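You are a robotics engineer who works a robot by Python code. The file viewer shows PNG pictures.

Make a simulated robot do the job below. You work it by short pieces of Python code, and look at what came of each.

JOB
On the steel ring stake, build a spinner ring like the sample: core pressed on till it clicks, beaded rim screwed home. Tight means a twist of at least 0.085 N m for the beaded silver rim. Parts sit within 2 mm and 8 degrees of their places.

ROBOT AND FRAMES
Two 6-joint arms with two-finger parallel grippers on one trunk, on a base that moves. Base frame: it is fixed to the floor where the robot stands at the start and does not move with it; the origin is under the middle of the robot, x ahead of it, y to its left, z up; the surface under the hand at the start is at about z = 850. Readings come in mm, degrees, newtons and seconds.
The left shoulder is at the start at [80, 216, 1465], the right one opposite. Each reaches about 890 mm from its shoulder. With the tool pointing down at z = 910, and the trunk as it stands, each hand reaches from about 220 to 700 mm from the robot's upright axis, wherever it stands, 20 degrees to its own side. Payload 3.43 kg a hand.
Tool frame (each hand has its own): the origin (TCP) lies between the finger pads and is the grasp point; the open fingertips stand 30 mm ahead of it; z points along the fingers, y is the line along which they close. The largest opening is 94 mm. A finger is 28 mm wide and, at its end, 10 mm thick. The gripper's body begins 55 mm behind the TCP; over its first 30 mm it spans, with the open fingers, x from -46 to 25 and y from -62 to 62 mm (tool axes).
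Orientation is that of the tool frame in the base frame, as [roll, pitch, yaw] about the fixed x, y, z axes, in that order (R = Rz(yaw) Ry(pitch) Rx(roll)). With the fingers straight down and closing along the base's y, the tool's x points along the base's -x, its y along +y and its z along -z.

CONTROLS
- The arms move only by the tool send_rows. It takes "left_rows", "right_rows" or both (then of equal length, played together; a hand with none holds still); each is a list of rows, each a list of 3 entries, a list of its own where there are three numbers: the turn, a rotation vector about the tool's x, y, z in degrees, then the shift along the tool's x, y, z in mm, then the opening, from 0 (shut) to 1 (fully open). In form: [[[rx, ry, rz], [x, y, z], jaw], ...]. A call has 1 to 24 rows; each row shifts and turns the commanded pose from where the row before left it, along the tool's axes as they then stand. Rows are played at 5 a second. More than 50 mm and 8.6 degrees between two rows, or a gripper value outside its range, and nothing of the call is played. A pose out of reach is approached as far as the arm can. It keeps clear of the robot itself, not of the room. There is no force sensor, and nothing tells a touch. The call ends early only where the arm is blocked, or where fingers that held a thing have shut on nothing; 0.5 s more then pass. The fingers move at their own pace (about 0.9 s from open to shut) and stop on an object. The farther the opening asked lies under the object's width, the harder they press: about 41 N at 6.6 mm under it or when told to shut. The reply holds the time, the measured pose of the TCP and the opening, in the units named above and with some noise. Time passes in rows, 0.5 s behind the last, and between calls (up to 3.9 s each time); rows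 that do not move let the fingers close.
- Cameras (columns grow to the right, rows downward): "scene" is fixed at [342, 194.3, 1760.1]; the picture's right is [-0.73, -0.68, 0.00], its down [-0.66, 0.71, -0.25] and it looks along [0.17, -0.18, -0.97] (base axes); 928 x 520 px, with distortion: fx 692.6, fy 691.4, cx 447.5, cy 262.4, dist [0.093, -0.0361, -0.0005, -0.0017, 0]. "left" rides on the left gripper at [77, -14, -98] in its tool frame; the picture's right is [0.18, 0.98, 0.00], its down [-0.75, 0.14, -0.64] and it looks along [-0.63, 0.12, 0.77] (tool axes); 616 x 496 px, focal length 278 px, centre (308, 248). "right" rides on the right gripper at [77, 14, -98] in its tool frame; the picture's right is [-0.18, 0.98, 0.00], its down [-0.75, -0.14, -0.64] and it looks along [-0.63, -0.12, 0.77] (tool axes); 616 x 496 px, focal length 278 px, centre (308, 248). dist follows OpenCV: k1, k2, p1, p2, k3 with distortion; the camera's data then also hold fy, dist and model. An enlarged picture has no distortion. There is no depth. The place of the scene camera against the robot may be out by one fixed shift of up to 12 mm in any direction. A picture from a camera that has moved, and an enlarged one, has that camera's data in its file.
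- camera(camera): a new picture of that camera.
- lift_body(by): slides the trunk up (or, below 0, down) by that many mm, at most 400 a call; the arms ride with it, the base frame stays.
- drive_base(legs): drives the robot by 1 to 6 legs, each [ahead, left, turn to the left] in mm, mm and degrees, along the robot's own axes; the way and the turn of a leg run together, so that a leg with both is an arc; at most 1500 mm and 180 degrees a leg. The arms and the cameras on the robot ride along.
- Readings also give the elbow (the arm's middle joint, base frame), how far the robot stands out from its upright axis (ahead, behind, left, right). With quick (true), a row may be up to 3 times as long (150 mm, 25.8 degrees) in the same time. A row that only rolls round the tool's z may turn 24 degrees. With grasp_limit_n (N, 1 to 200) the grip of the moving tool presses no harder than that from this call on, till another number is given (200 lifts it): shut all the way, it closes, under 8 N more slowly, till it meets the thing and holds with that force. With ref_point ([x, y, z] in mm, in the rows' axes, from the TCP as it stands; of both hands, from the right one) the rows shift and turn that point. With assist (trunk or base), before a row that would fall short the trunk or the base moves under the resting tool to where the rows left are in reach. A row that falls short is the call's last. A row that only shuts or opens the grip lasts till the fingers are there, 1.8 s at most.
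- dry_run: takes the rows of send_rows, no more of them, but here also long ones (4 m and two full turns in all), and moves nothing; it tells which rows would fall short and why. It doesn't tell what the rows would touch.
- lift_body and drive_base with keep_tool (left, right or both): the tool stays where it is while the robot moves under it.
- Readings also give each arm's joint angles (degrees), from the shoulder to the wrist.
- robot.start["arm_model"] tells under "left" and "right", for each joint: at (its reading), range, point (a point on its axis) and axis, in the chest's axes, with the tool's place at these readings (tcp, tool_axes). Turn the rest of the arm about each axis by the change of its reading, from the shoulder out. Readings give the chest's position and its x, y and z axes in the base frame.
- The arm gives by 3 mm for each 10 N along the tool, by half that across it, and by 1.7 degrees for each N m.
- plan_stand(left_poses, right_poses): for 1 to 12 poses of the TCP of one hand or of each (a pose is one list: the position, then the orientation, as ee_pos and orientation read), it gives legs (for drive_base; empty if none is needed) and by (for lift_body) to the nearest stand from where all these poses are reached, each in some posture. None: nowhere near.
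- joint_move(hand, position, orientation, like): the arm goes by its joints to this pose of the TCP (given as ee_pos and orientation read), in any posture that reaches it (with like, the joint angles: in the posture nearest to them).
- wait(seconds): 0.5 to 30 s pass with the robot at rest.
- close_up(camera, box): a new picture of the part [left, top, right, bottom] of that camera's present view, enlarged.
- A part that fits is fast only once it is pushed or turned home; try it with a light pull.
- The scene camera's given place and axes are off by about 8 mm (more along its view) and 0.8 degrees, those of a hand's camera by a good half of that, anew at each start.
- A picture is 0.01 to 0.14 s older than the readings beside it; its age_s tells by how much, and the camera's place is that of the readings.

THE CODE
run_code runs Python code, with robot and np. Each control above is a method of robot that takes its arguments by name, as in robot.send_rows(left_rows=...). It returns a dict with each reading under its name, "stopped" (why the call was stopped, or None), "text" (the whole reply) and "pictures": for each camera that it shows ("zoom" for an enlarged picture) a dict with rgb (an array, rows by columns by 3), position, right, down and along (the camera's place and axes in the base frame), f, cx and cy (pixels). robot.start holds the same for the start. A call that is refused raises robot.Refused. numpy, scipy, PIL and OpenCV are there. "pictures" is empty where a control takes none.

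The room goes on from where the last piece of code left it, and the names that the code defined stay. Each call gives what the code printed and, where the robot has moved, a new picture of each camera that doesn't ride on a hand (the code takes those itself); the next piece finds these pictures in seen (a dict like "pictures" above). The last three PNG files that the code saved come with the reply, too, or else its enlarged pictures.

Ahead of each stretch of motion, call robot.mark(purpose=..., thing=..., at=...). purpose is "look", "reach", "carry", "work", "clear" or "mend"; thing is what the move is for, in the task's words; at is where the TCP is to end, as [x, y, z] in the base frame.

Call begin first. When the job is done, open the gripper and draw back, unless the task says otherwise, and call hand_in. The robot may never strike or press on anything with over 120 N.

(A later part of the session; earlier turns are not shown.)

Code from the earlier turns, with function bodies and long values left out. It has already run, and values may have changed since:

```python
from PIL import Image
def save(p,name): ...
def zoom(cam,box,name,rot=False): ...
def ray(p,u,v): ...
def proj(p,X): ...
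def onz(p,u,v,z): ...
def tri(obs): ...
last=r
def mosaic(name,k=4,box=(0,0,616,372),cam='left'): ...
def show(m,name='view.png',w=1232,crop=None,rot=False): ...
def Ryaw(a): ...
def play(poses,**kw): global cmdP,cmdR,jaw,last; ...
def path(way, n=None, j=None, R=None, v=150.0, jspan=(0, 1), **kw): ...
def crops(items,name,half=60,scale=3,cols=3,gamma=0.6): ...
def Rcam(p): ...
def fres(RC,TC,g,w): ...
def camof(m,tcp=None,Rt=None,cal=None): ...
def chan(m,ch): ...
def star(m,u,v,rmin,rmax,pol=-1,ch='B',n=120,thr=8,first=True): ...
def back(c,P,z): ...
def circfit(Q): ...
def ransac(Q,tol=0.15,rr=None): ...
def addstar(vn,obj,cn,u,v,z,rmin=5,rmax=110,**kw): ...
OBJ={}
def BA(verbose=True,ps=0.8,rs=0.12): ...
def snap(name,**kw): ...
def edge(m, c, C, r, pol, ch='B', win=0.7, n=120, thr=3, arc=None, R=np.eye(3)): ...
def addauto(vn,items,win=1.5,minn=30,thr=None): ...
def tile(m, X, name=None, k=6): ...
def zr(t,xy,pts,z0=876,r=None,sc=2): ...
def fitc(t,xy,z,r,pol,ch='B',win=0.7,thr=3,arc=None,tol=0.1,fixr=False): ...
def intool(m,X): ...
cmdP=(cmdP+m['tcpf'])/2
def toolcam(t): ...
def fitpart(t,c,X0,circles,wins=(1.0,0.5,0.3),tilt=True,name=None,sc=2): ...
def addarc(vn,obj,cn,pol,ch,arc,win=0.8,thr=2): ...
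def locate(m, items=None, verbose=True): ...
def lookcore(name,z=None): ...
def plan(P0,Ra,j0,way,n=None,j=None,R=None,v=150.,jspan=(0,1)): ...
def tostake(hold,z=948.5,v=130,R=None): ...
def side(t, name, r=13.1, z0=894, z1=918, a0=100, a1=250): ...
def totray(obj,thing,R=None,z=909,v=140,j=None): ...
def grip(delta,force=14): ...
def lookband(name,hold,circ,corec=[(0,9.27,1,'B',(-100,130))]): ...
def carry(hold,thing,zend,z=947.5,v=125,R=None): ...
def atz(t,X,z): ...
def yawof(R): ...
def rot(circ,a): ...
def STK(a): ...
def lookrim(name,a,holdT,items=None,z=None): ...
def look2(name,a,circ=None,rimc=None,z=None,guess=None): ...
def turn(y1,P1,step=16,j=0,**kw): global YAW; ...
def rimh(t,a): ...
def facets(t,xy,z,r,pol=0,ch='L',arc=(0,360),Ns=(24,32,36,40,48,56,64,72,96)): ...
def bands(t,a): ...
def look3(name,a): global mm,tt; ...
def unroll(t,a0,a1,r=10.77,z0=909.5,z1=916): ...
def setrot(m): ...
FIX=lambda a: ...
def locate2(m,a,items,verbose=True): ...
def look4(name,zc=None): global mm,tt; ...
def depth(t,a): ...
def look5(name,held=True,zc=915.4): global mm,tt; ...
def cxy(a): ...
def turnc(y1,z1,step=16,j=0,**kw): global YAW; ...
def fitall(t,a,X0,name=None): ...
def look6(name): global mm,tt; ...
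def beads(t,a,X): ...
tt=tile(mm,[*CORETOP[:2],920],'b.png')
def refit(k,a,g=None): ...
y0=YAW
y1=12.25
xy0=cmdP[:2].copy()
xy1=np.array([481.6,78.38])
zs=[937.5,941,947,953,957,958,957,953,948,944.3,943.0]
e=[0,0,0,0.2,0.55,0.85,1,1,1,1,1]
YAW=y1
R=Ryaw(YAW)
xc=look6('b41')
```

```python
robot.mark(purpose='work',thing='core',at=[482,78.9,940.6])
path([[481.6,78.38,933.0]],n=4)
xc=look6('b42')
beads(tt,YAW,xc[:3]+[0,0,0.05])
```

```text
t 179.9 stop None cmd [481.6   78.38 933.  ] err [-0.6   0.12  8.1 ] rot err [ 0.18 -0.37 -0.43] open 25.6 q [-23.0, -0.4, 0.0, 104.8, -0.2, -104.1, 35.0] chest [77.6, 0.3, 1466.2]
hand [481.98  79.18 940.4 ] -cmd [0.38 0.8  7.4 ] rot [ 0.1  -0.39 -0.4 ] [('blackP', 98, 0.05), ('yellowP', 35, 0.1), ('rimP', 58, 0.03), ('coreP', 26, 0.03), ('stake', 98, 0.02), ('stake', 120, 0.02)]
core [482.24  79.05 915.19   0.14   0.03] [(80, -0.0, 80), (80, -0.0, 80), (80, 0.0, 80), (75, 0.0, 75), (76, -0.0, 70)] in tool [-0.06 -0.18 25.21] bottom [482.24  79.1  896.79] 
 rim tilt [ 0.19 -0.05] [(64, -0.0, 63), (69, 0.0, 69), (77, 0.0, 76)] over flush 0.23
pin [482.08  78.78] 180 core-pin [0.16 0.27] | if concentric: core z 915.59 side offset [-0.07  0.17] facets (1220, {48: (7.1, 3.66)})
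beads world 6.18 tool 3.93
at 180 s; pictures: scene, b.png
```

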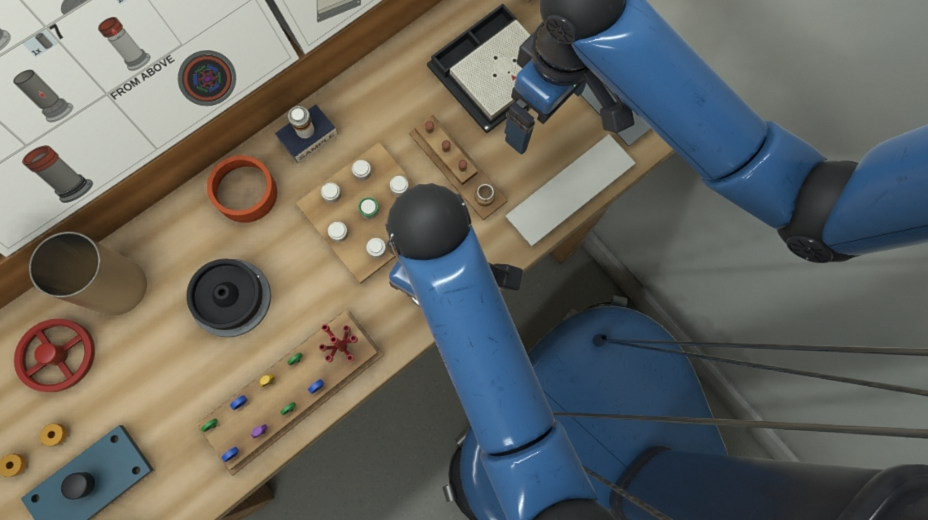

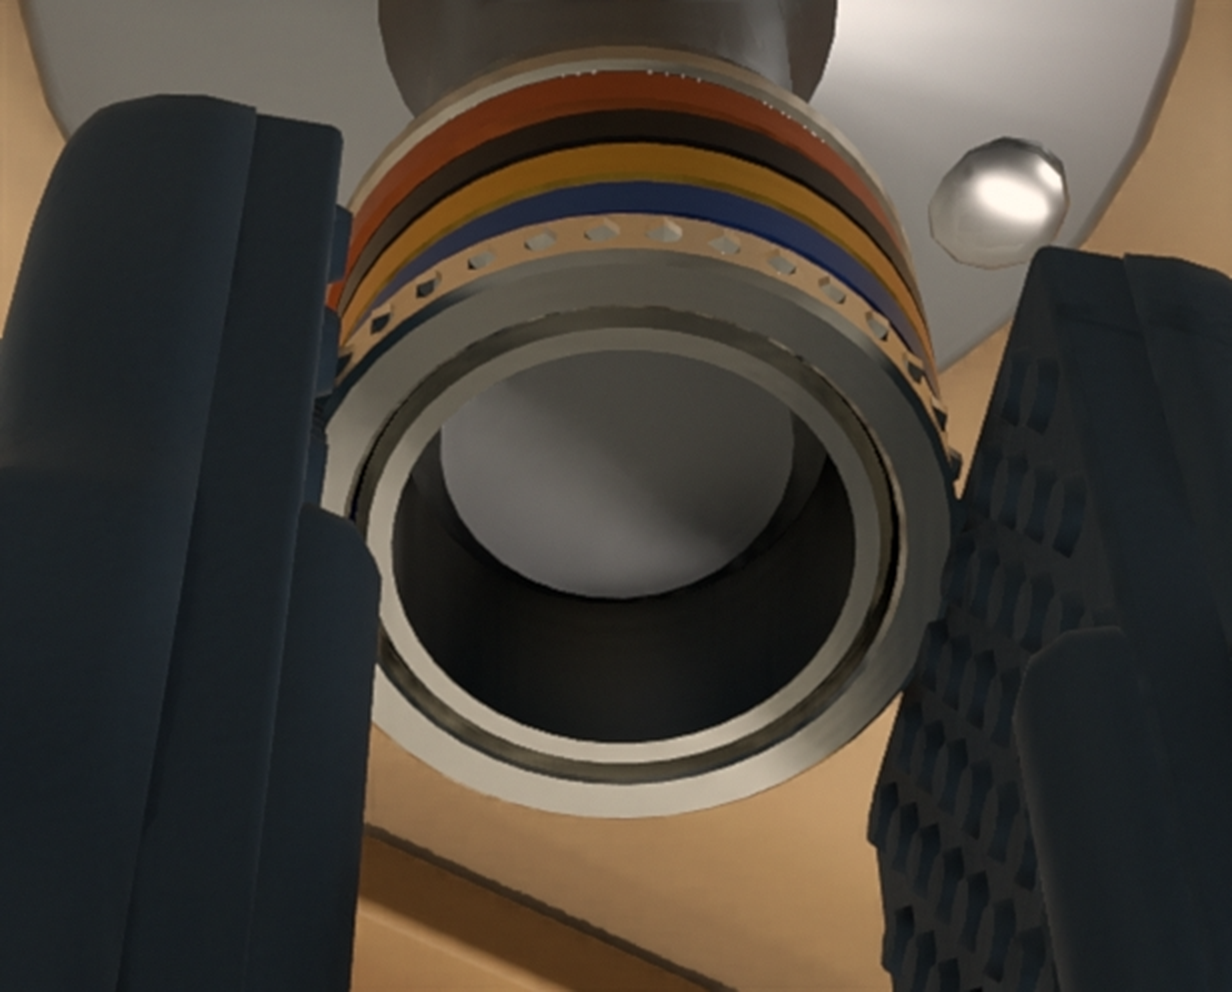

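```python
robot.mark(purpose='mend',thing='core',at=[482.2,78.9,926.7])
x,y=cmdP[:2]
play([(np.array([x,y,935.5]),R,0),(np.array([x,y,938.3]),R,0.36),(np.array([x,y,938.3]),R,0.36),(np.array([x,y,938.3]),R,0.36)])
assert last['left_opening']>28
path([[481.75,78.38,926.2]],n=5)
HC=None
xc=look6('b43')
```

```text
t 181.1 stop None cmd [481.6   78.38 938.3 ] err [-1.1  -0.18  0.9 ] rot err [-0.2  -0.04  0.07] open 33.4 q [-22.8, -0.4, 0.0, 104.6, 0.2, -104.1, 35.4] chest [78.5, -0.4, 1463.7]
t 182.6 stop None cmd [481.75  78.38 926.2 ] err [ 0.45 -0.88  1.7 ] rot err [-0.22  0.05  0.07] open 33.4 q [-22.9, -0.6, 0.0, 102.8, 0.2, -102.0, 35.5] chest [78.9, -0.4, 1463.8]
hand [482.17  78.98 926.89] -cmd [0.42 0.6  0.69] rot [-0.25  0.04  0.08] [('blackP', 91, 0.05), ('rimP', 41, 0.05), ('coreP', 66, 0.04), ('stake', 34, 0.02), ('stake', 120, 0.02)]
core [482.34  79.08 915.21  -0.01   0.01] [(80, -0.0, 80), (80, -0.0, 80), (80, 0.0, 80), (80, -0.0, 80), (71, 0.0, 67)] in tool [-0.21  0.1  11.68] bottom [482.34  79.08 896.81] 
 rim tilt [0.04 0.12] [(58, -0.02, 58), (71, 0.0, 71), (66, -0.0, 62)] over flush 0.27
pin [482.1   78.81] 173 core-pin [0.24 0.27] | if concentric: core z 915.68 side offset [-0.06  0.13] facets (1357, {48: (6.9, 4.04)})
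at 183 s; pictures: scene, b.png
```

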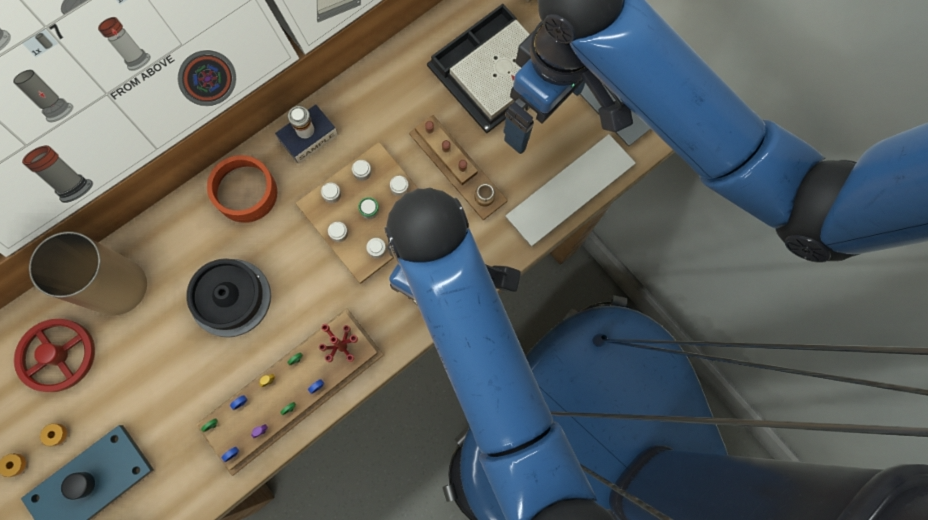

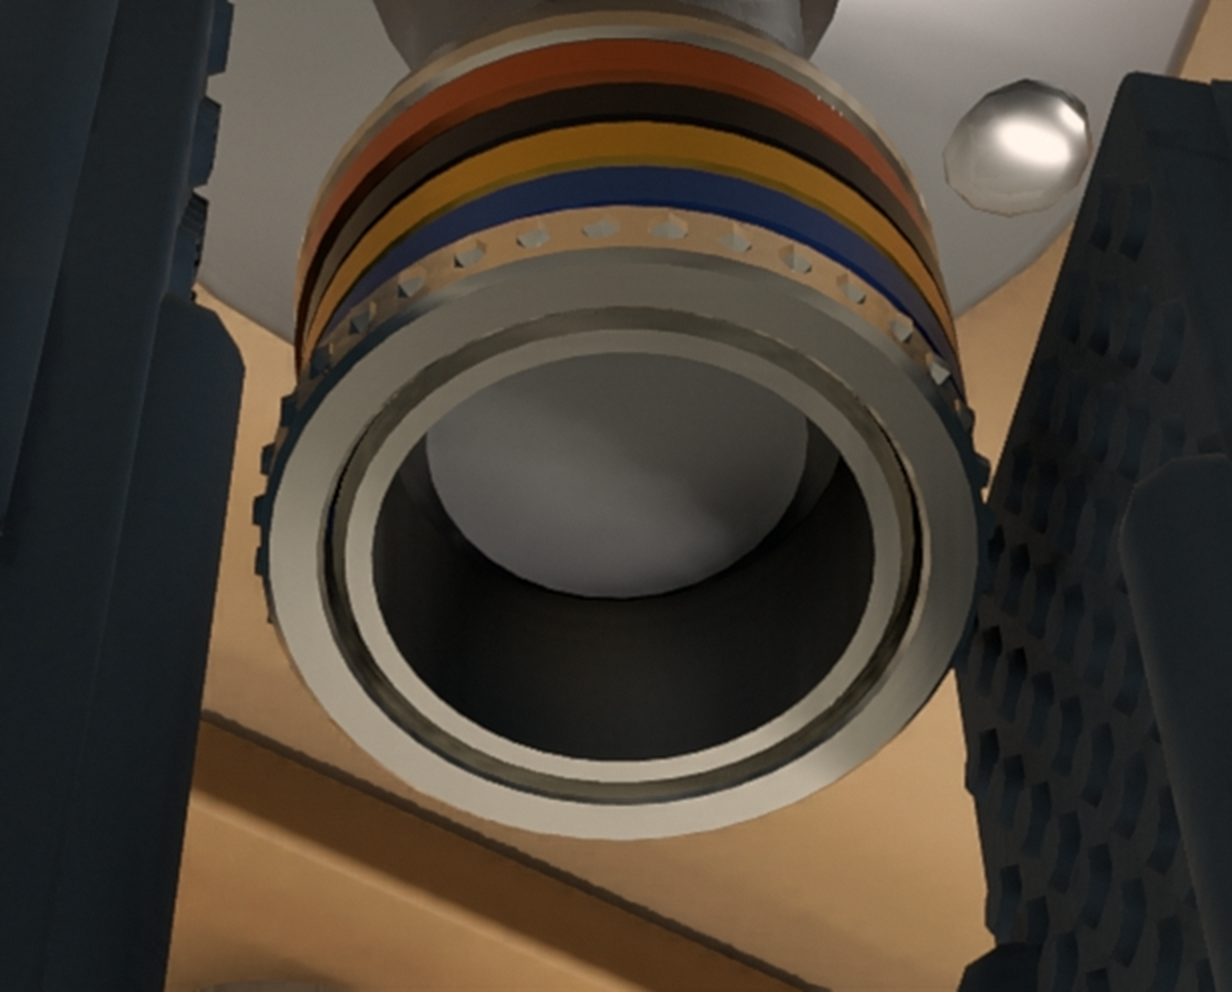

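```python
robot.mark(purpose='work',thing='core',at=[482.1,78.9,926.8])
play([(cmdP,R,0)]*2,grasp_limit_n=38)
xc=look6('b44')
HC=intool(tt,xc[:3])
path([[481.65,78.38,920.2]],n=4)
xc=look6('b45')
beads(tt,YAW,xc[:3]+[0,0,0.05])
```

```text
t 183.5 stop None cmd [481.75  78.38 926.2 ] err [ 0.35 -0.88  1.5 ] rot err [-0.04  0.2   0.07] open 25.9 q [-22.9, -0.6, 0.0, 102.6, 0.1, -102.1, 35.5] chest [78.7, -0.3, 1463.8]
hand [482.04  79.06 926.61] -cmd [0.29 0.68 0.41] rot [-0.1   0.08  0.07] [('blackP', 96, 0.06), ('rimP', 76, 0.04), ('coreP', 26, 0.04), ('stake', 60, 0.02), ('stake', 120, 0.02)]
core [482.13  78.87 915.27  -0.14  -0.03] [(80, 0.0, 80), (80, 0.0, 80), (80, 0.0, 80), (80, -0.0, 80), (64, 0.0, 56)] in tool [-0.07 -0.19 11.34] bottom [482.13  78.82 896.87] 
 rim tilt [-0.1  0.2] [(54, -0.01, 54), (73, -0.0, 73), (49, 0.0, 48)] over flush 0.28
pin [482.07  78.81] 176 core-pin [0.05 0.06] | if concentric: core z 915.38 side offset [-0.01  0.03] facets (1235, {48: (7.5, 4.15)})
t 184.4 stop None cmd [481.65  78.38 920.2 ] err [ 0.35 -0.88  7.5 ] rot err [ 0.02 -0.1   0.17] open 25.9 q [-22.9, -0.4, 0.0, 102.4, 0.0, -101.9, 35.5] chest [77.0, -1.1, 1465.7]
hand [481.95  78.97 926.59] -cmd [0.3  0.59 6.39] rot [-0.02 -0.08  0.06] [('blackP', 93, 0.04), ('rimP', 75, 0.03), ('stake', 57, 0.02), ('stake', 120, 0.02)]
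core [482.08  78.81 915.26  -0.09  -0.12] [(80, 0.0, 80), (80, -0.0, 80), (80, 0.0, 80), (80, -0.0, 80), (67, 0.0, 55)] in tool [-0.08 -0.18 11.33] bottom [482.12  78.78 896.86] 
 rim tilt [0.04 0.05] [(57, -0.0, 57), (72, -0.0, 72), (51, 0.0, 50)] over flush 0.25
pin [482.04  78.76] 177 core-pin [0.04 0.05] | if concentric: core z 915.33 side offset [-0.01  0.03] facets (1339, {48: (7.1, 4.2)})
beads world 6.61 tool 4.36
at 184 s; pictures: scene, b.png
```

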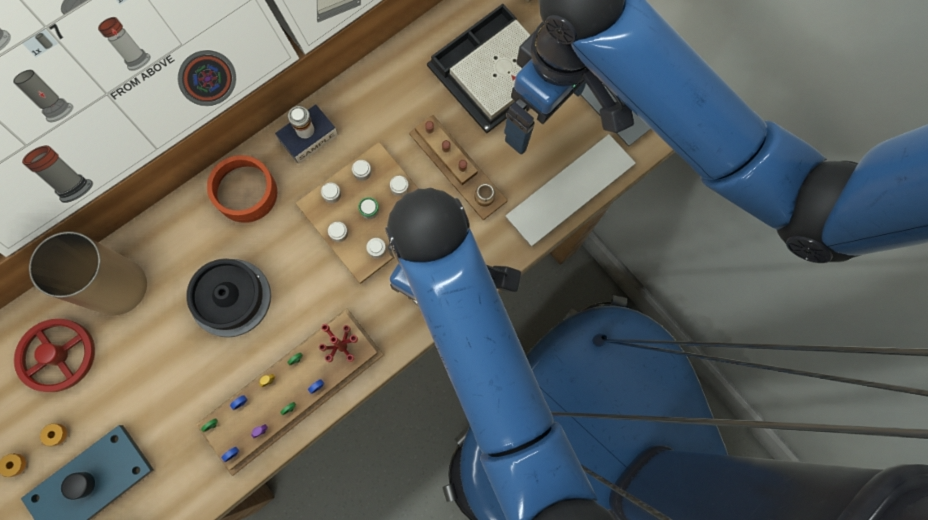

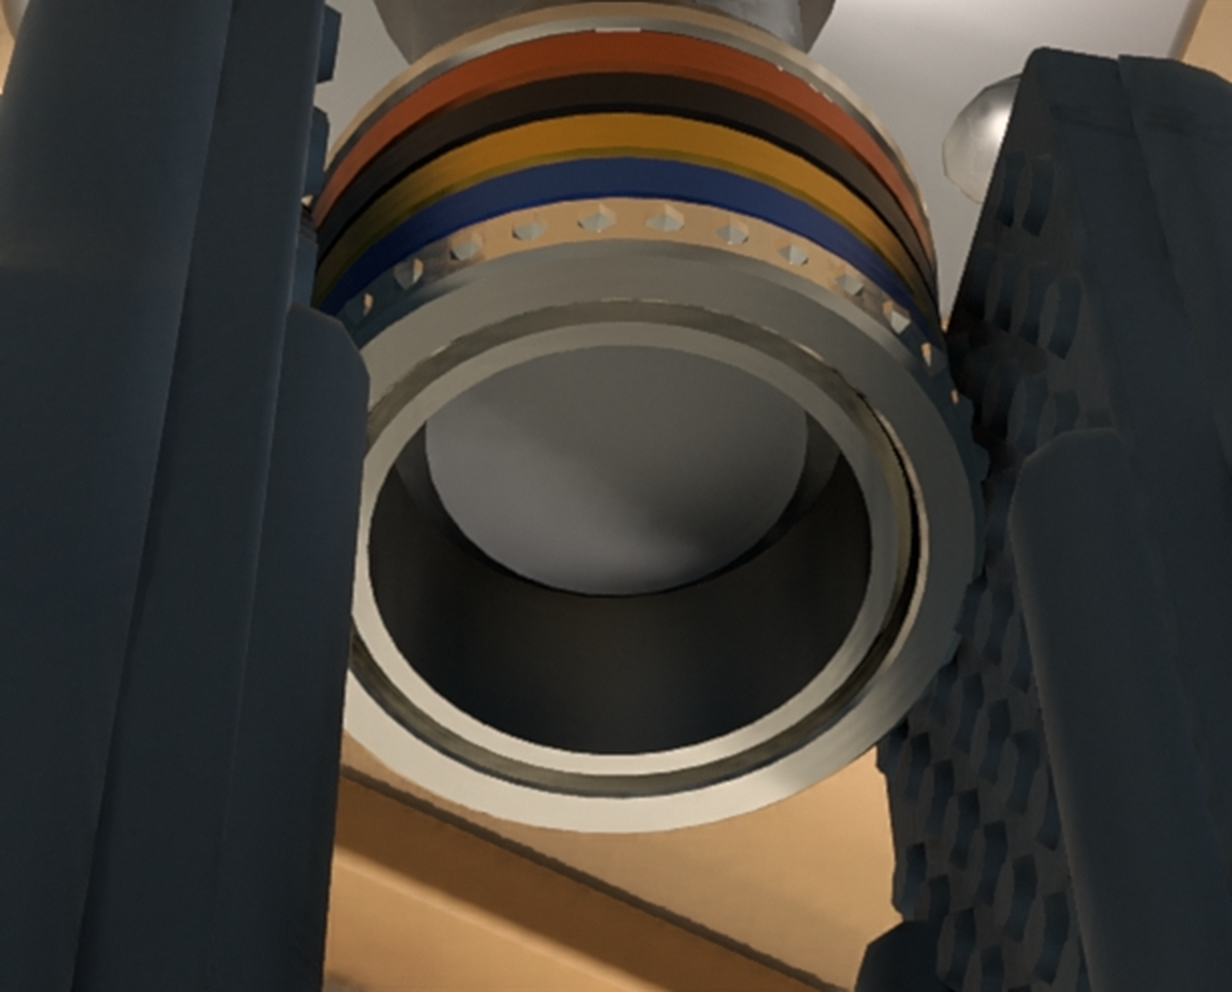

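```python
robot.mark(purpose='work',thing='core',at=[482.1,78.9,926.8])
path([[481.7,78.38,927.6]],n=5)
xc=look6('b46')
beads(tt,YAW,xc[:3]+[0,0,0.05])
```

```text
t 185.7 stop None cmd [481.7   78.38 927.6 ] err [ 0.4  -0.88  0.1 ] rot err [-0.12  0.08  0.07] open 25.9 q [-22.9, -0.6, 0.0, 102.8, 0.1, -102.1, 35.5] chest [78.7, 0.5, 1463.9]
hand [482.03  79.07 926.56] -cmd [ 0.33  0.69 -1.04] rot [-0.2   0.03  0.04] [('blackP', 91, 0.05), ('rimP', 74, 0.02), ('coreP', 27, 0.04), ('stake', 58, 0.02), ('stake', 120, 0.02)]
core [482.12  78.87 915.26  -0.11   0.  ] [(80, 0.0, 80), (80, -0.0, 80), (80, 0.0, 80), (80, -0.0, 80), (69, 0.0, 60)] in tool [-0.06 -0.18 11.3 ] bottom [482.12  78.83 896.86] 
 rim tilt [-0.05  0.2 ] [(59, -0.0, 59), (72, -0.0, 71), (50, 0.0, 49)] over flush 0.27
pin [482.06  78.8 ] 177 core-pin [0.06 0.06] | if concentric: core z 915.38 side offset [-0.01  0.03] facets (1398, {48: (7.7, 4.08)})
beads world 6.5 tool 4.25
at 186 s; pictures: scene, b.png
```

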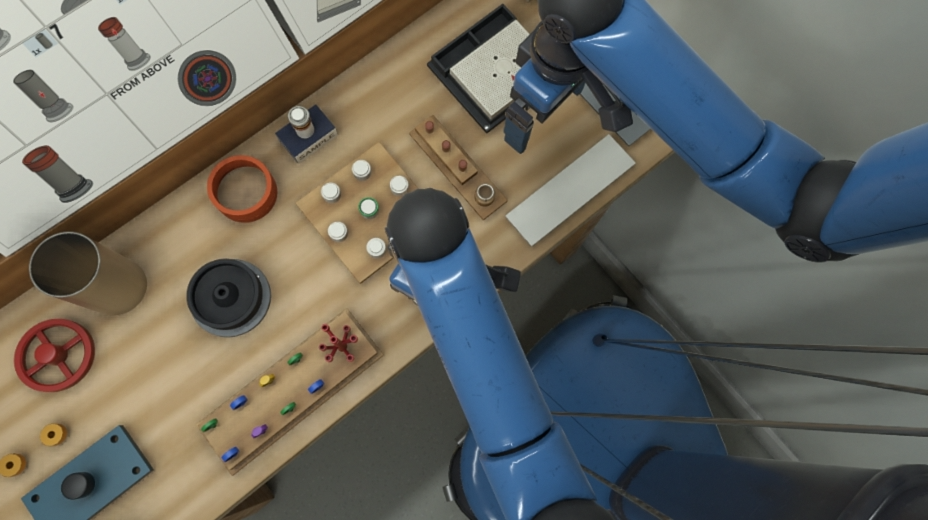

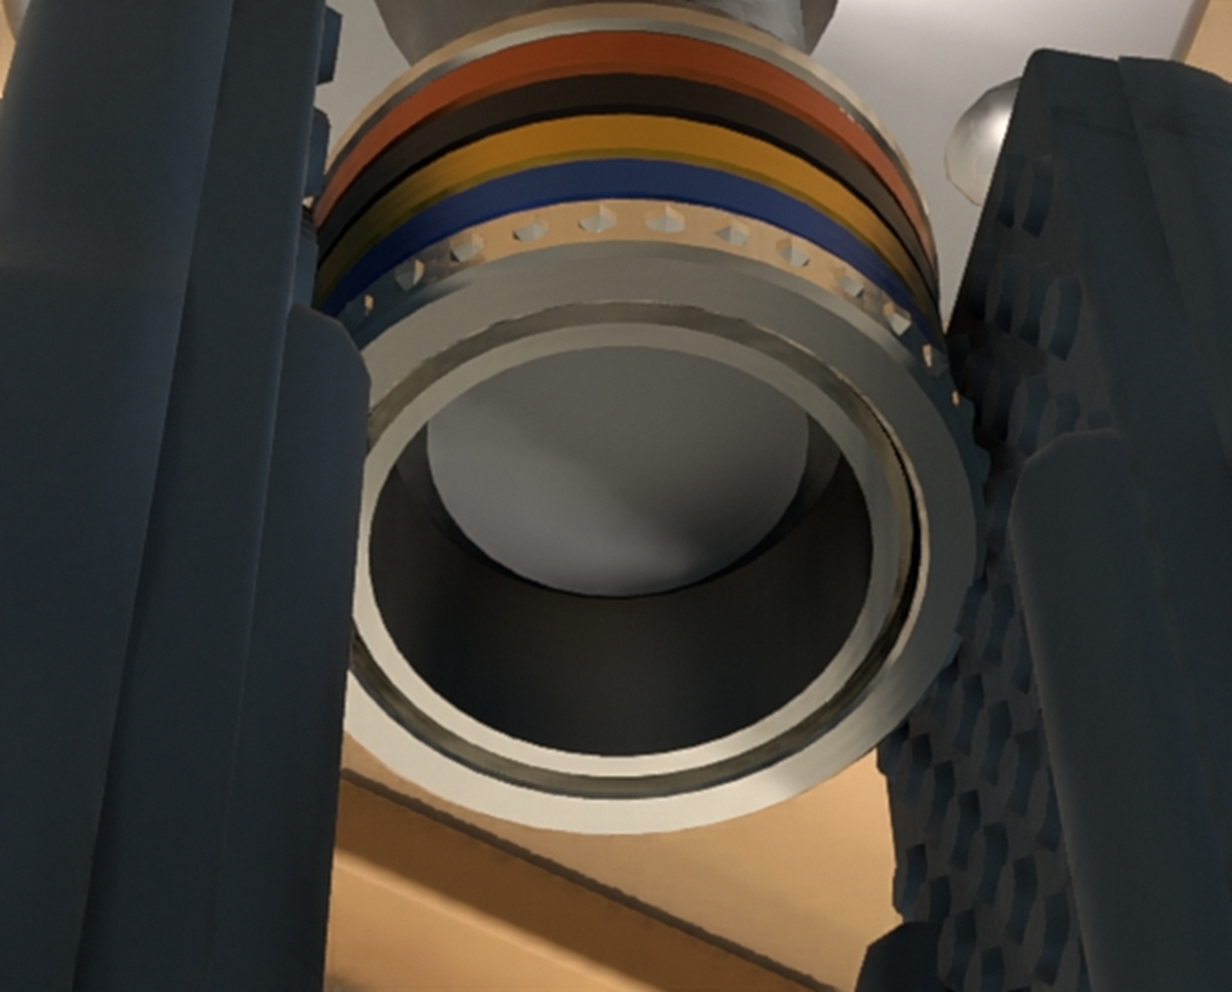

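```python
robot.mark(purpose='clear',thing='spinner ring',at=[482.1,78.9,926.5])
P=np.array([481.7,78.38,925.5])
play([((cmdP+P)/2,R,0),(P,R,0),(P,R,0.48)])
HC=None
xc=look6('b47')
beads(tt,YAW,xc[:3]+[0,0,0.05])
```

```text
t 186.8 stop None cmd [481.7   78.38 925.5 ] err [ 0.8  -0.88  2.1 ] rot err [-0.2  -0.04  0.07] open 44.8 q [-22.9, -0.6, 0.0, 102.7, 0.1, -102.0, 35.5] chest [78.6, 0.6, 1464.1]
hand [482.5   79.05 926.51] -cmd [0.8  0.67 1.01] rot [-0.2   0.02  0.05] [('blackP', 71, 0.06), ('coreP', 68, 0.04), ('stake', 26, 0.03), ('stake', 120, 0.02)]
core [482.14  78.86 915.29  -0.04   0.01] [(80, 0.0, 80), (80, -0.0, 80), (80, 0.0, 80), (80, -0.0, 80), (71, 0.0, 68)] in tool [ 0.38 -0.08 11.22] bottom [482.14  78.84 896.89] 
 rim tilt [0.04 0.11] [(66, -0.0, 65), (72, -0.0, 72), (78, 0.0, 78)] over flush 0.27
pin [482.09  78.82] 177 core-pin [0.05 0.04] | if concentric: core z 915.38 side offset [-0.01  0.01] facets (1361, {48: (7.2, 4.13)})
beads world 6.54 tool 4.29
at 187 s; pictures: scene, b.png
```

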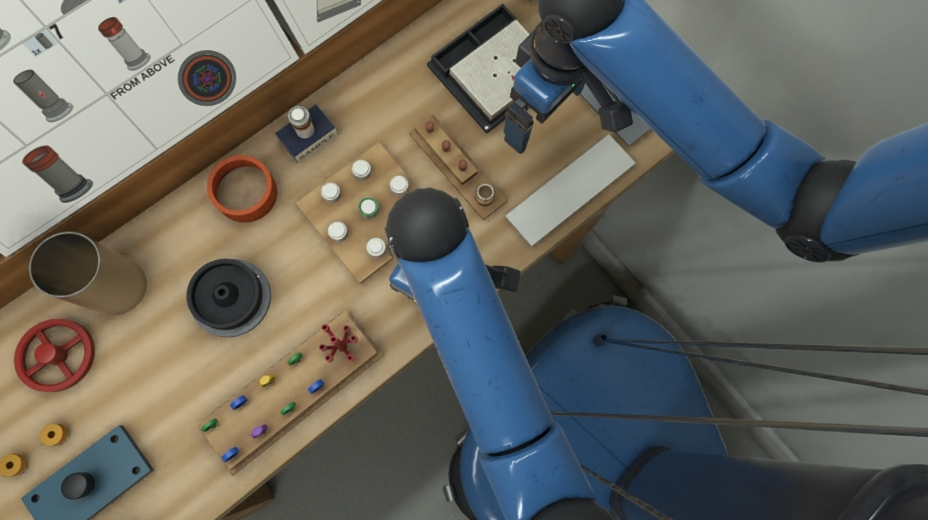

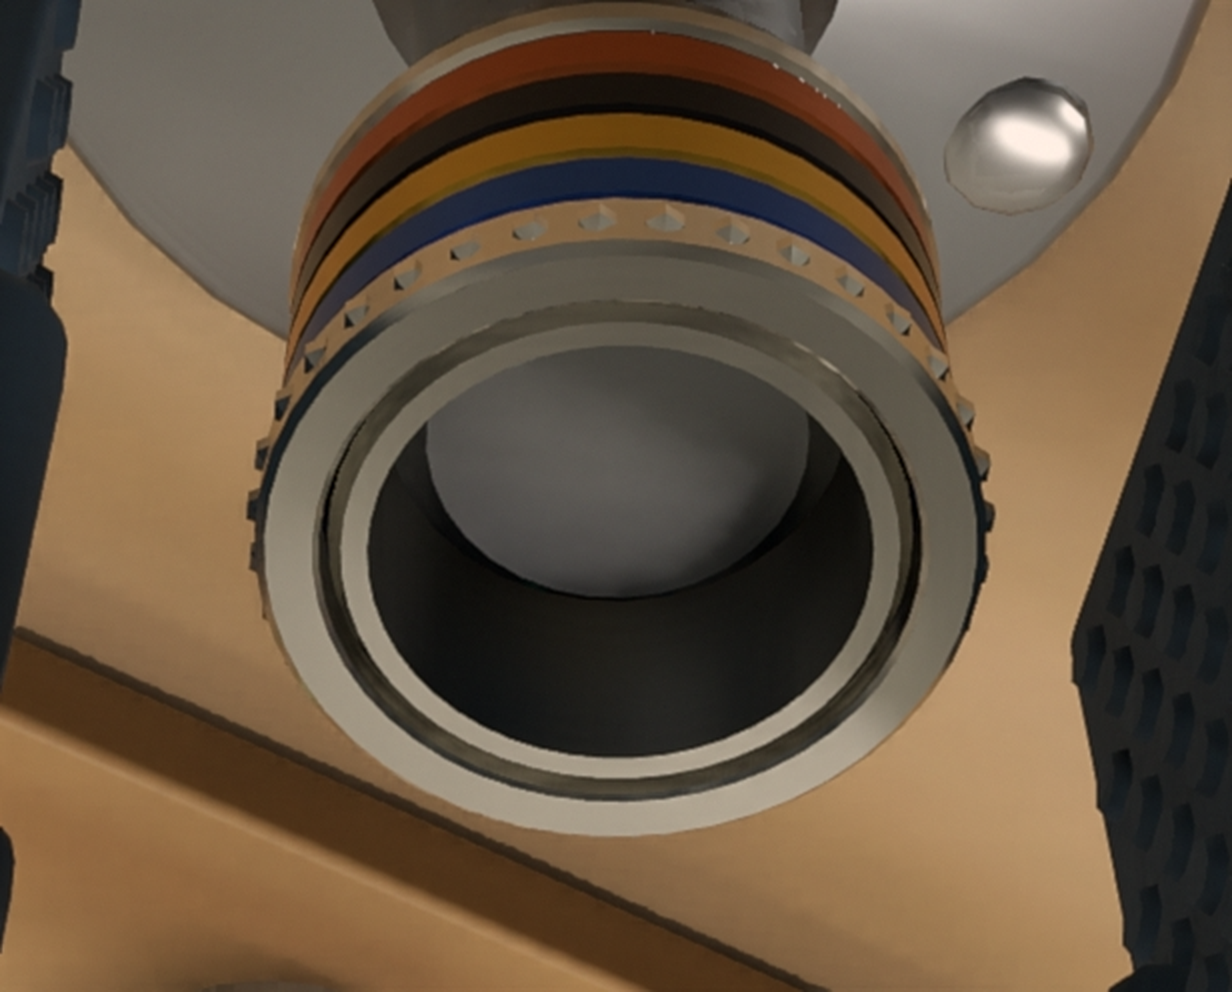

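```python
robot.mark(purpose='clear',thing='spinner ring',at=[450,95,1030])
path([[481.7,78.4,975],[481.7,78.4,1010],[450,95,1030]],n=8,j=0.8,jspan=(0.3,1))
r=robot.camera(camera='left');p=r['pictures']['left']
Image.fromarray(p['rgb']).resize((1232,992),Image.LANCZOS).save('a.png')
def px(p,X):
    d=np.array(X)-p['position'];return np.array([d@p['right'],d@p['down']])/(d@p['along'])*p['f']+[p['cx'],p['cy']]
u=px(p,[482.1,78.8,905]);print(u,{k:v for k,v in OBJ.items()})
z=robot.close_up(camera='left',box=[int(u[0]-50),int(u[1]-40),int(u[0]+50),int(u[1]+40)])['pictures']['zoom']
Image.fromarray(z['rgb']).resize((1232,992),Image.LANCZOS).save('b.png')
```

```text
t 188.3 stop None cmd [ 450.   95. 1030.] err [ 27.4 -13.5 -29.9] rot err [-0.27 -0.16  0.07] open 59.0 q [-22.8, 0.8, 0.0, 114.6, 0.2, -115.2, 35.4] chest [78.4, 0.6, 1464.1]
[300.84 164.74] {'yellowP': array([622.51, 111.79]), 'blueP': array([668.33,  79.31]), 'rimP': array([562.48,  41.56]), 'blackP': array([608.42,   9.04]), 'greenP': array([615.47,  60.43]), 'orangeP': array([661.3 ,  27.96]), 'stake': array([482.11,  78.78]), 'core': array([569.48,  92.88]), 'coreS': array([482.13,  78.76]), 'coreP': array([569.56,  92.9 ])}
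at 188 s; pictures: scene, a.png, b.png
```

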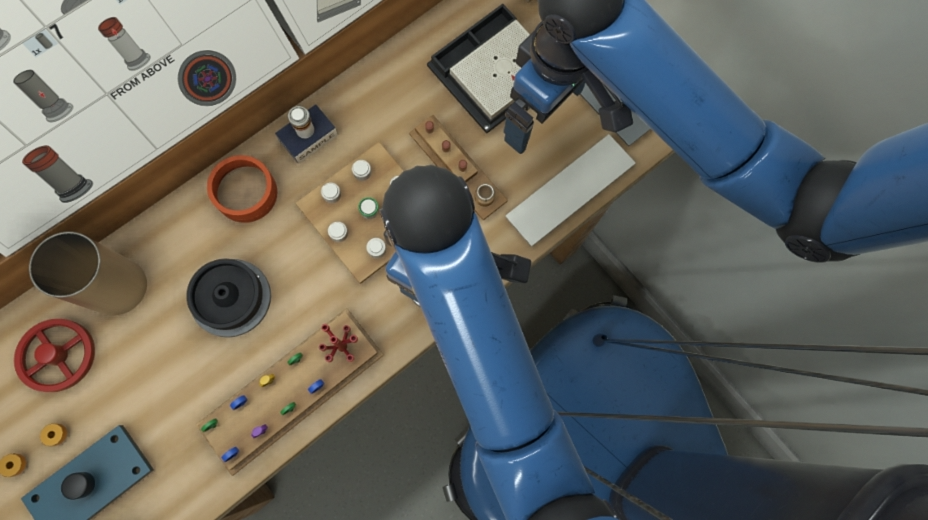

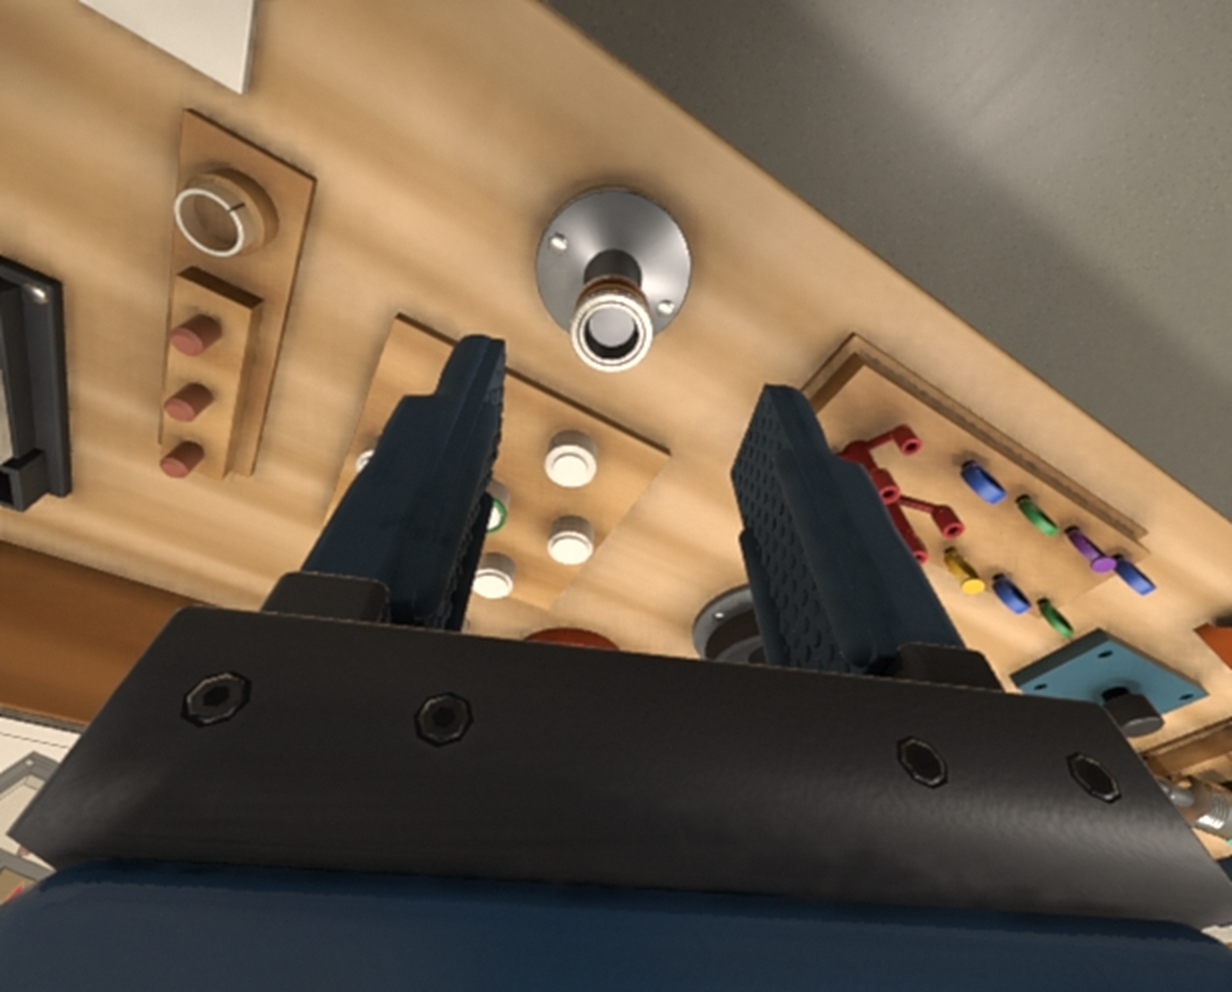

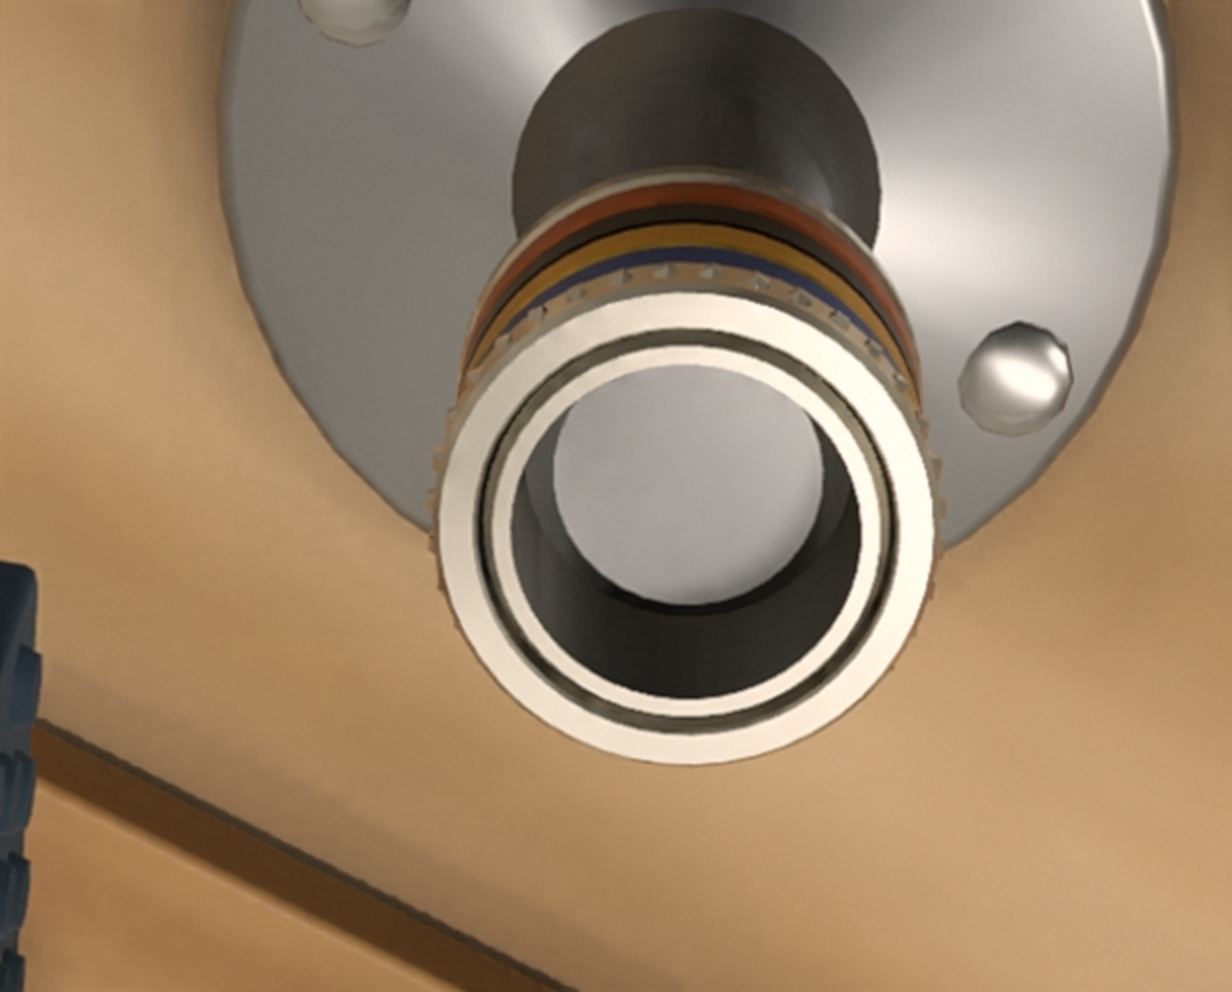

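```python
r=robot.wait(seconds=0.5);print(r['left_ee_pos'],r['left_opening'],r['stopped'])
r=robot.camera(camera='left');p=r['pictures']['left']
Image.fromarray(p['rgb']).resize((1232,992),Image.LANCZOS).save('a.png')
u=px(p,[482.1,78.8,905])
z=robot.close_up(camera='left',box=[int(u[0]-50),int(u[1]-40),int(u[0]+50),int(u[1]+40)])['pictures']['zoom']
Image.fromarray(z['rgb']).resize((1232,992),Image.LANCZOS).rotate(180).save('b.png')
z=robot.close_up(camera='scene',box=[255,95,355,155])['pictures']['zoom']
Image.fromarray(z['rgb']).save('c.png')
```

```text
[477.6, 81.4, 999.9] 59.0 None
at 189 s; pictures: scene, a.png, b.png, c.png
```

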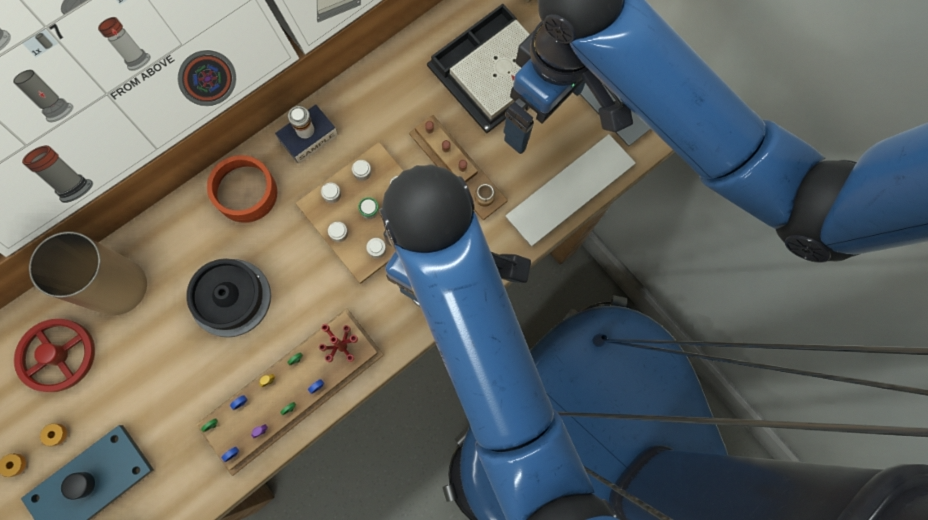

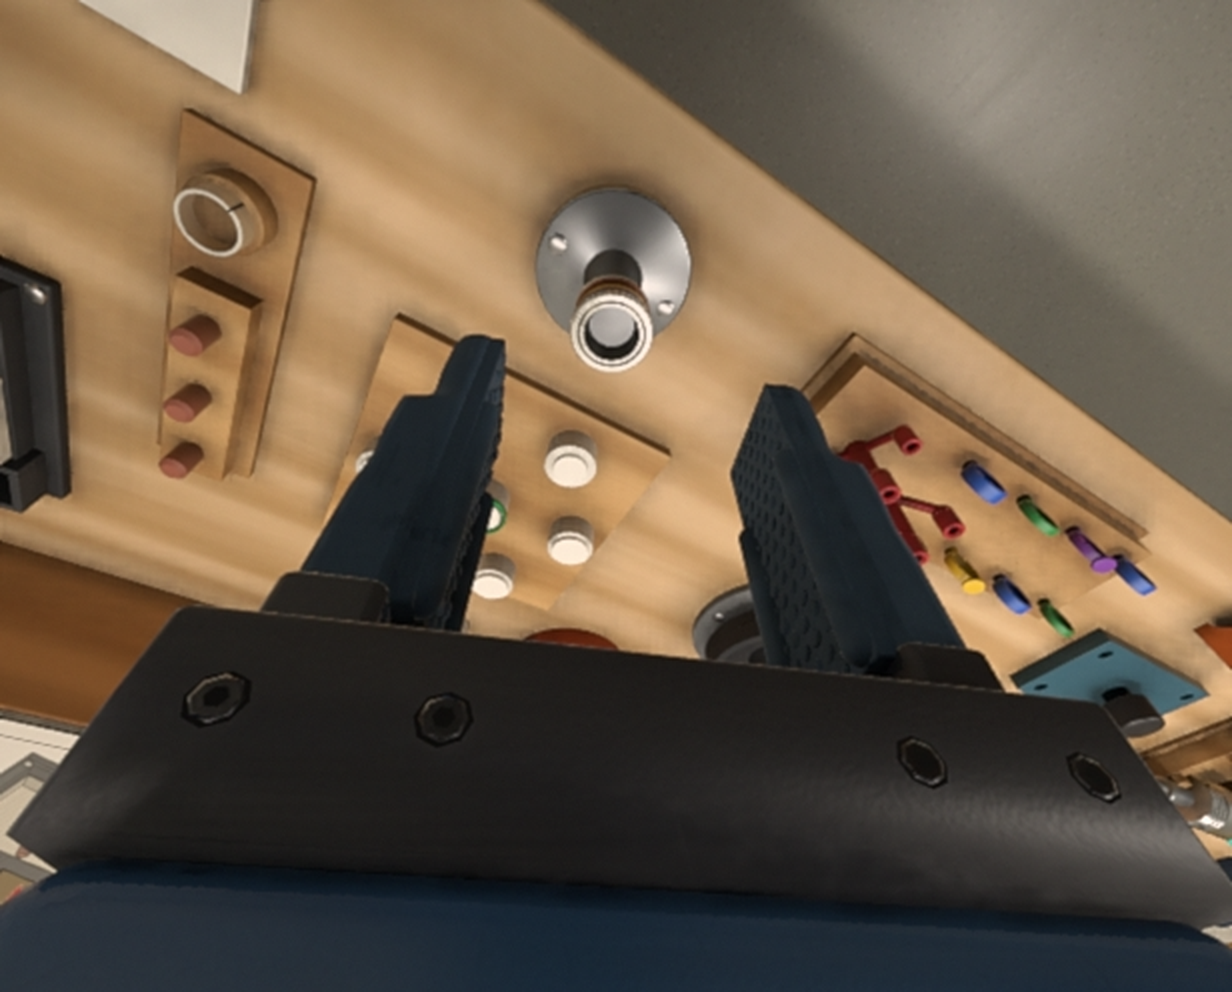

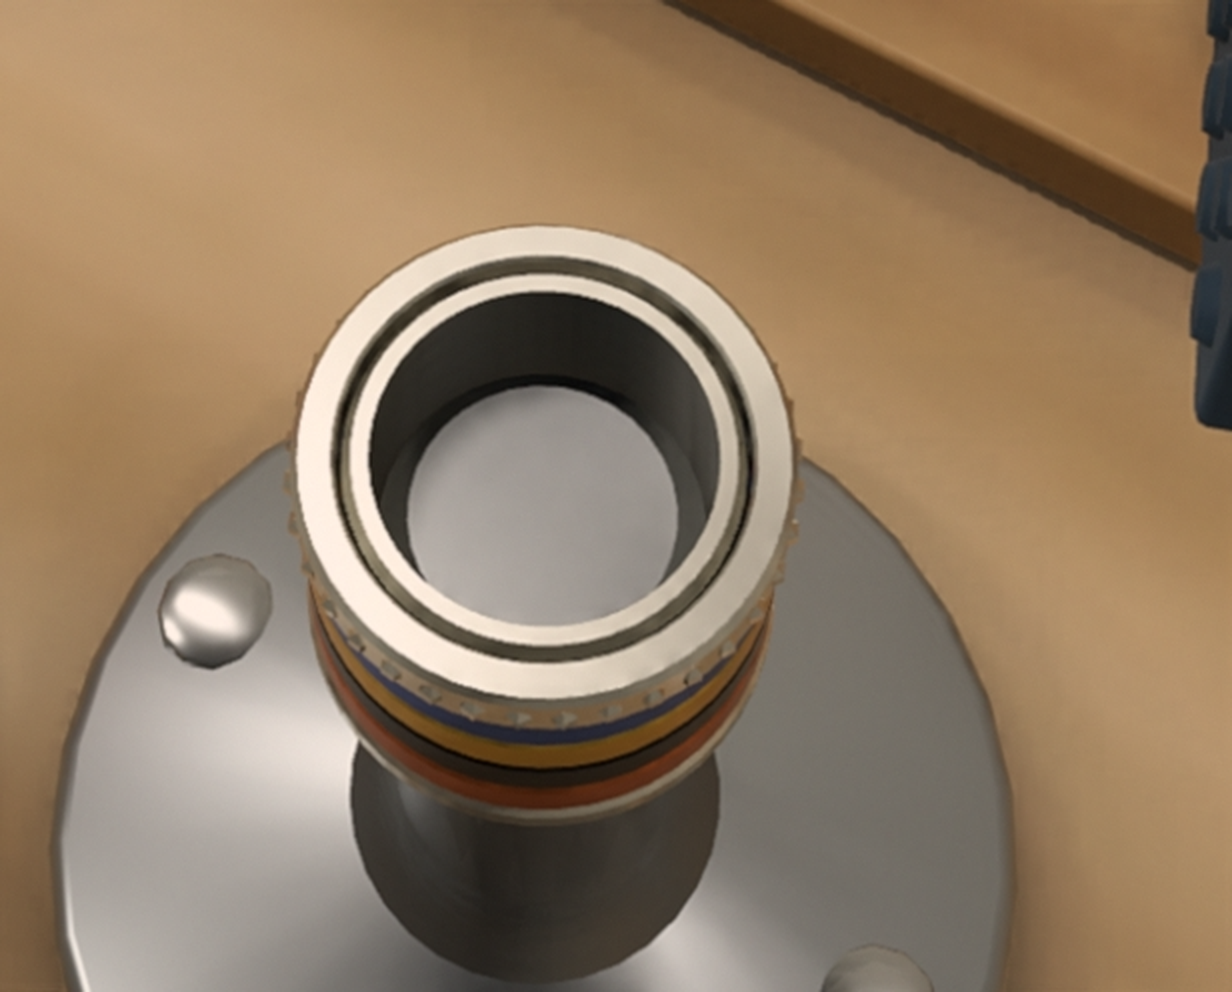

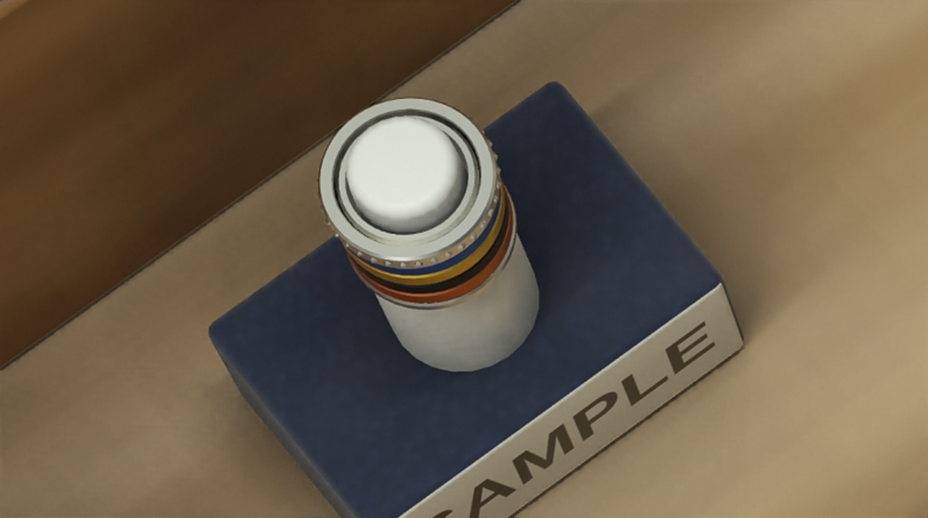

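```python
print(last['text'])
```

```text
time: 188.3
left_ee_pos: [477.4, 81.5, 1000.1]
left_orientation: [-179.7, 0.1, -167.4]
left_opening: 59.0
left_joint angles: [-22.8, 0.8, 0.0, 114.6, 0.2, -115.2, 35.4]
left_elbow: [197.0, 200.0, 1102.0]
left hand out of reach, approached as far as the arm can: row 5 (row 5: joint 5 at its end (1 is at the shoulder); short by 6.0 mm and 0.0 degrees)
right_ee_pos: [511.9, -155.5, 999.2]
right_orientation: [-180.0, 0.0, -179.9]
right_opening: 94.2
right_joint angles: [-9.6, 2.9, 0.0, 112.1, 0.0, -114.9, 9.6]
right_elbow: [211.4, -203.9, 1106.6]
left joints allow a turn about the tool's z of: [200.0, -130.0]
trunk travel left (down, up): [-796.0, 44.0]
robot x, y, heading: [74.4, 1.4, 0.2]
stands out: [480.0, 377.0, 307.0, 305.0]
chest position: [78.4, 0.6, 1464.1]
chest axes: [[1.0, 0.0013, -0.0001], [-0.0013, 1.0, 0.0], [0.0001, 0.0, 1.0]]
at 189 s; pictures: none, as the robot has not moved
```

```python
robot.mark(purpose='clear',thing='spinner ring',at=[477.5,81.5,1040])
r=robot.lift_body(by=40);print(r['left_ee_pos'],r['left_opening'],r['stopped'])
p=robot.camera(camera='left')['pictures']['left'];u=px(p,[482.1,78.8,905])
z=robot.close_up(camera='left',box=[int(u[0]-50),int(u[1]-40),int(u[0]+50),int(u[1]+40)])['pictures']['zoom']
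Image.fromarray(z['rgb']).resize((1232,992),Image.LANCZOS).rotate(180).save('b.png')
```

```text
[477.0, 81.8, 1039.0] 59.0 None
at 190 s; pictures: scene, b.png
```

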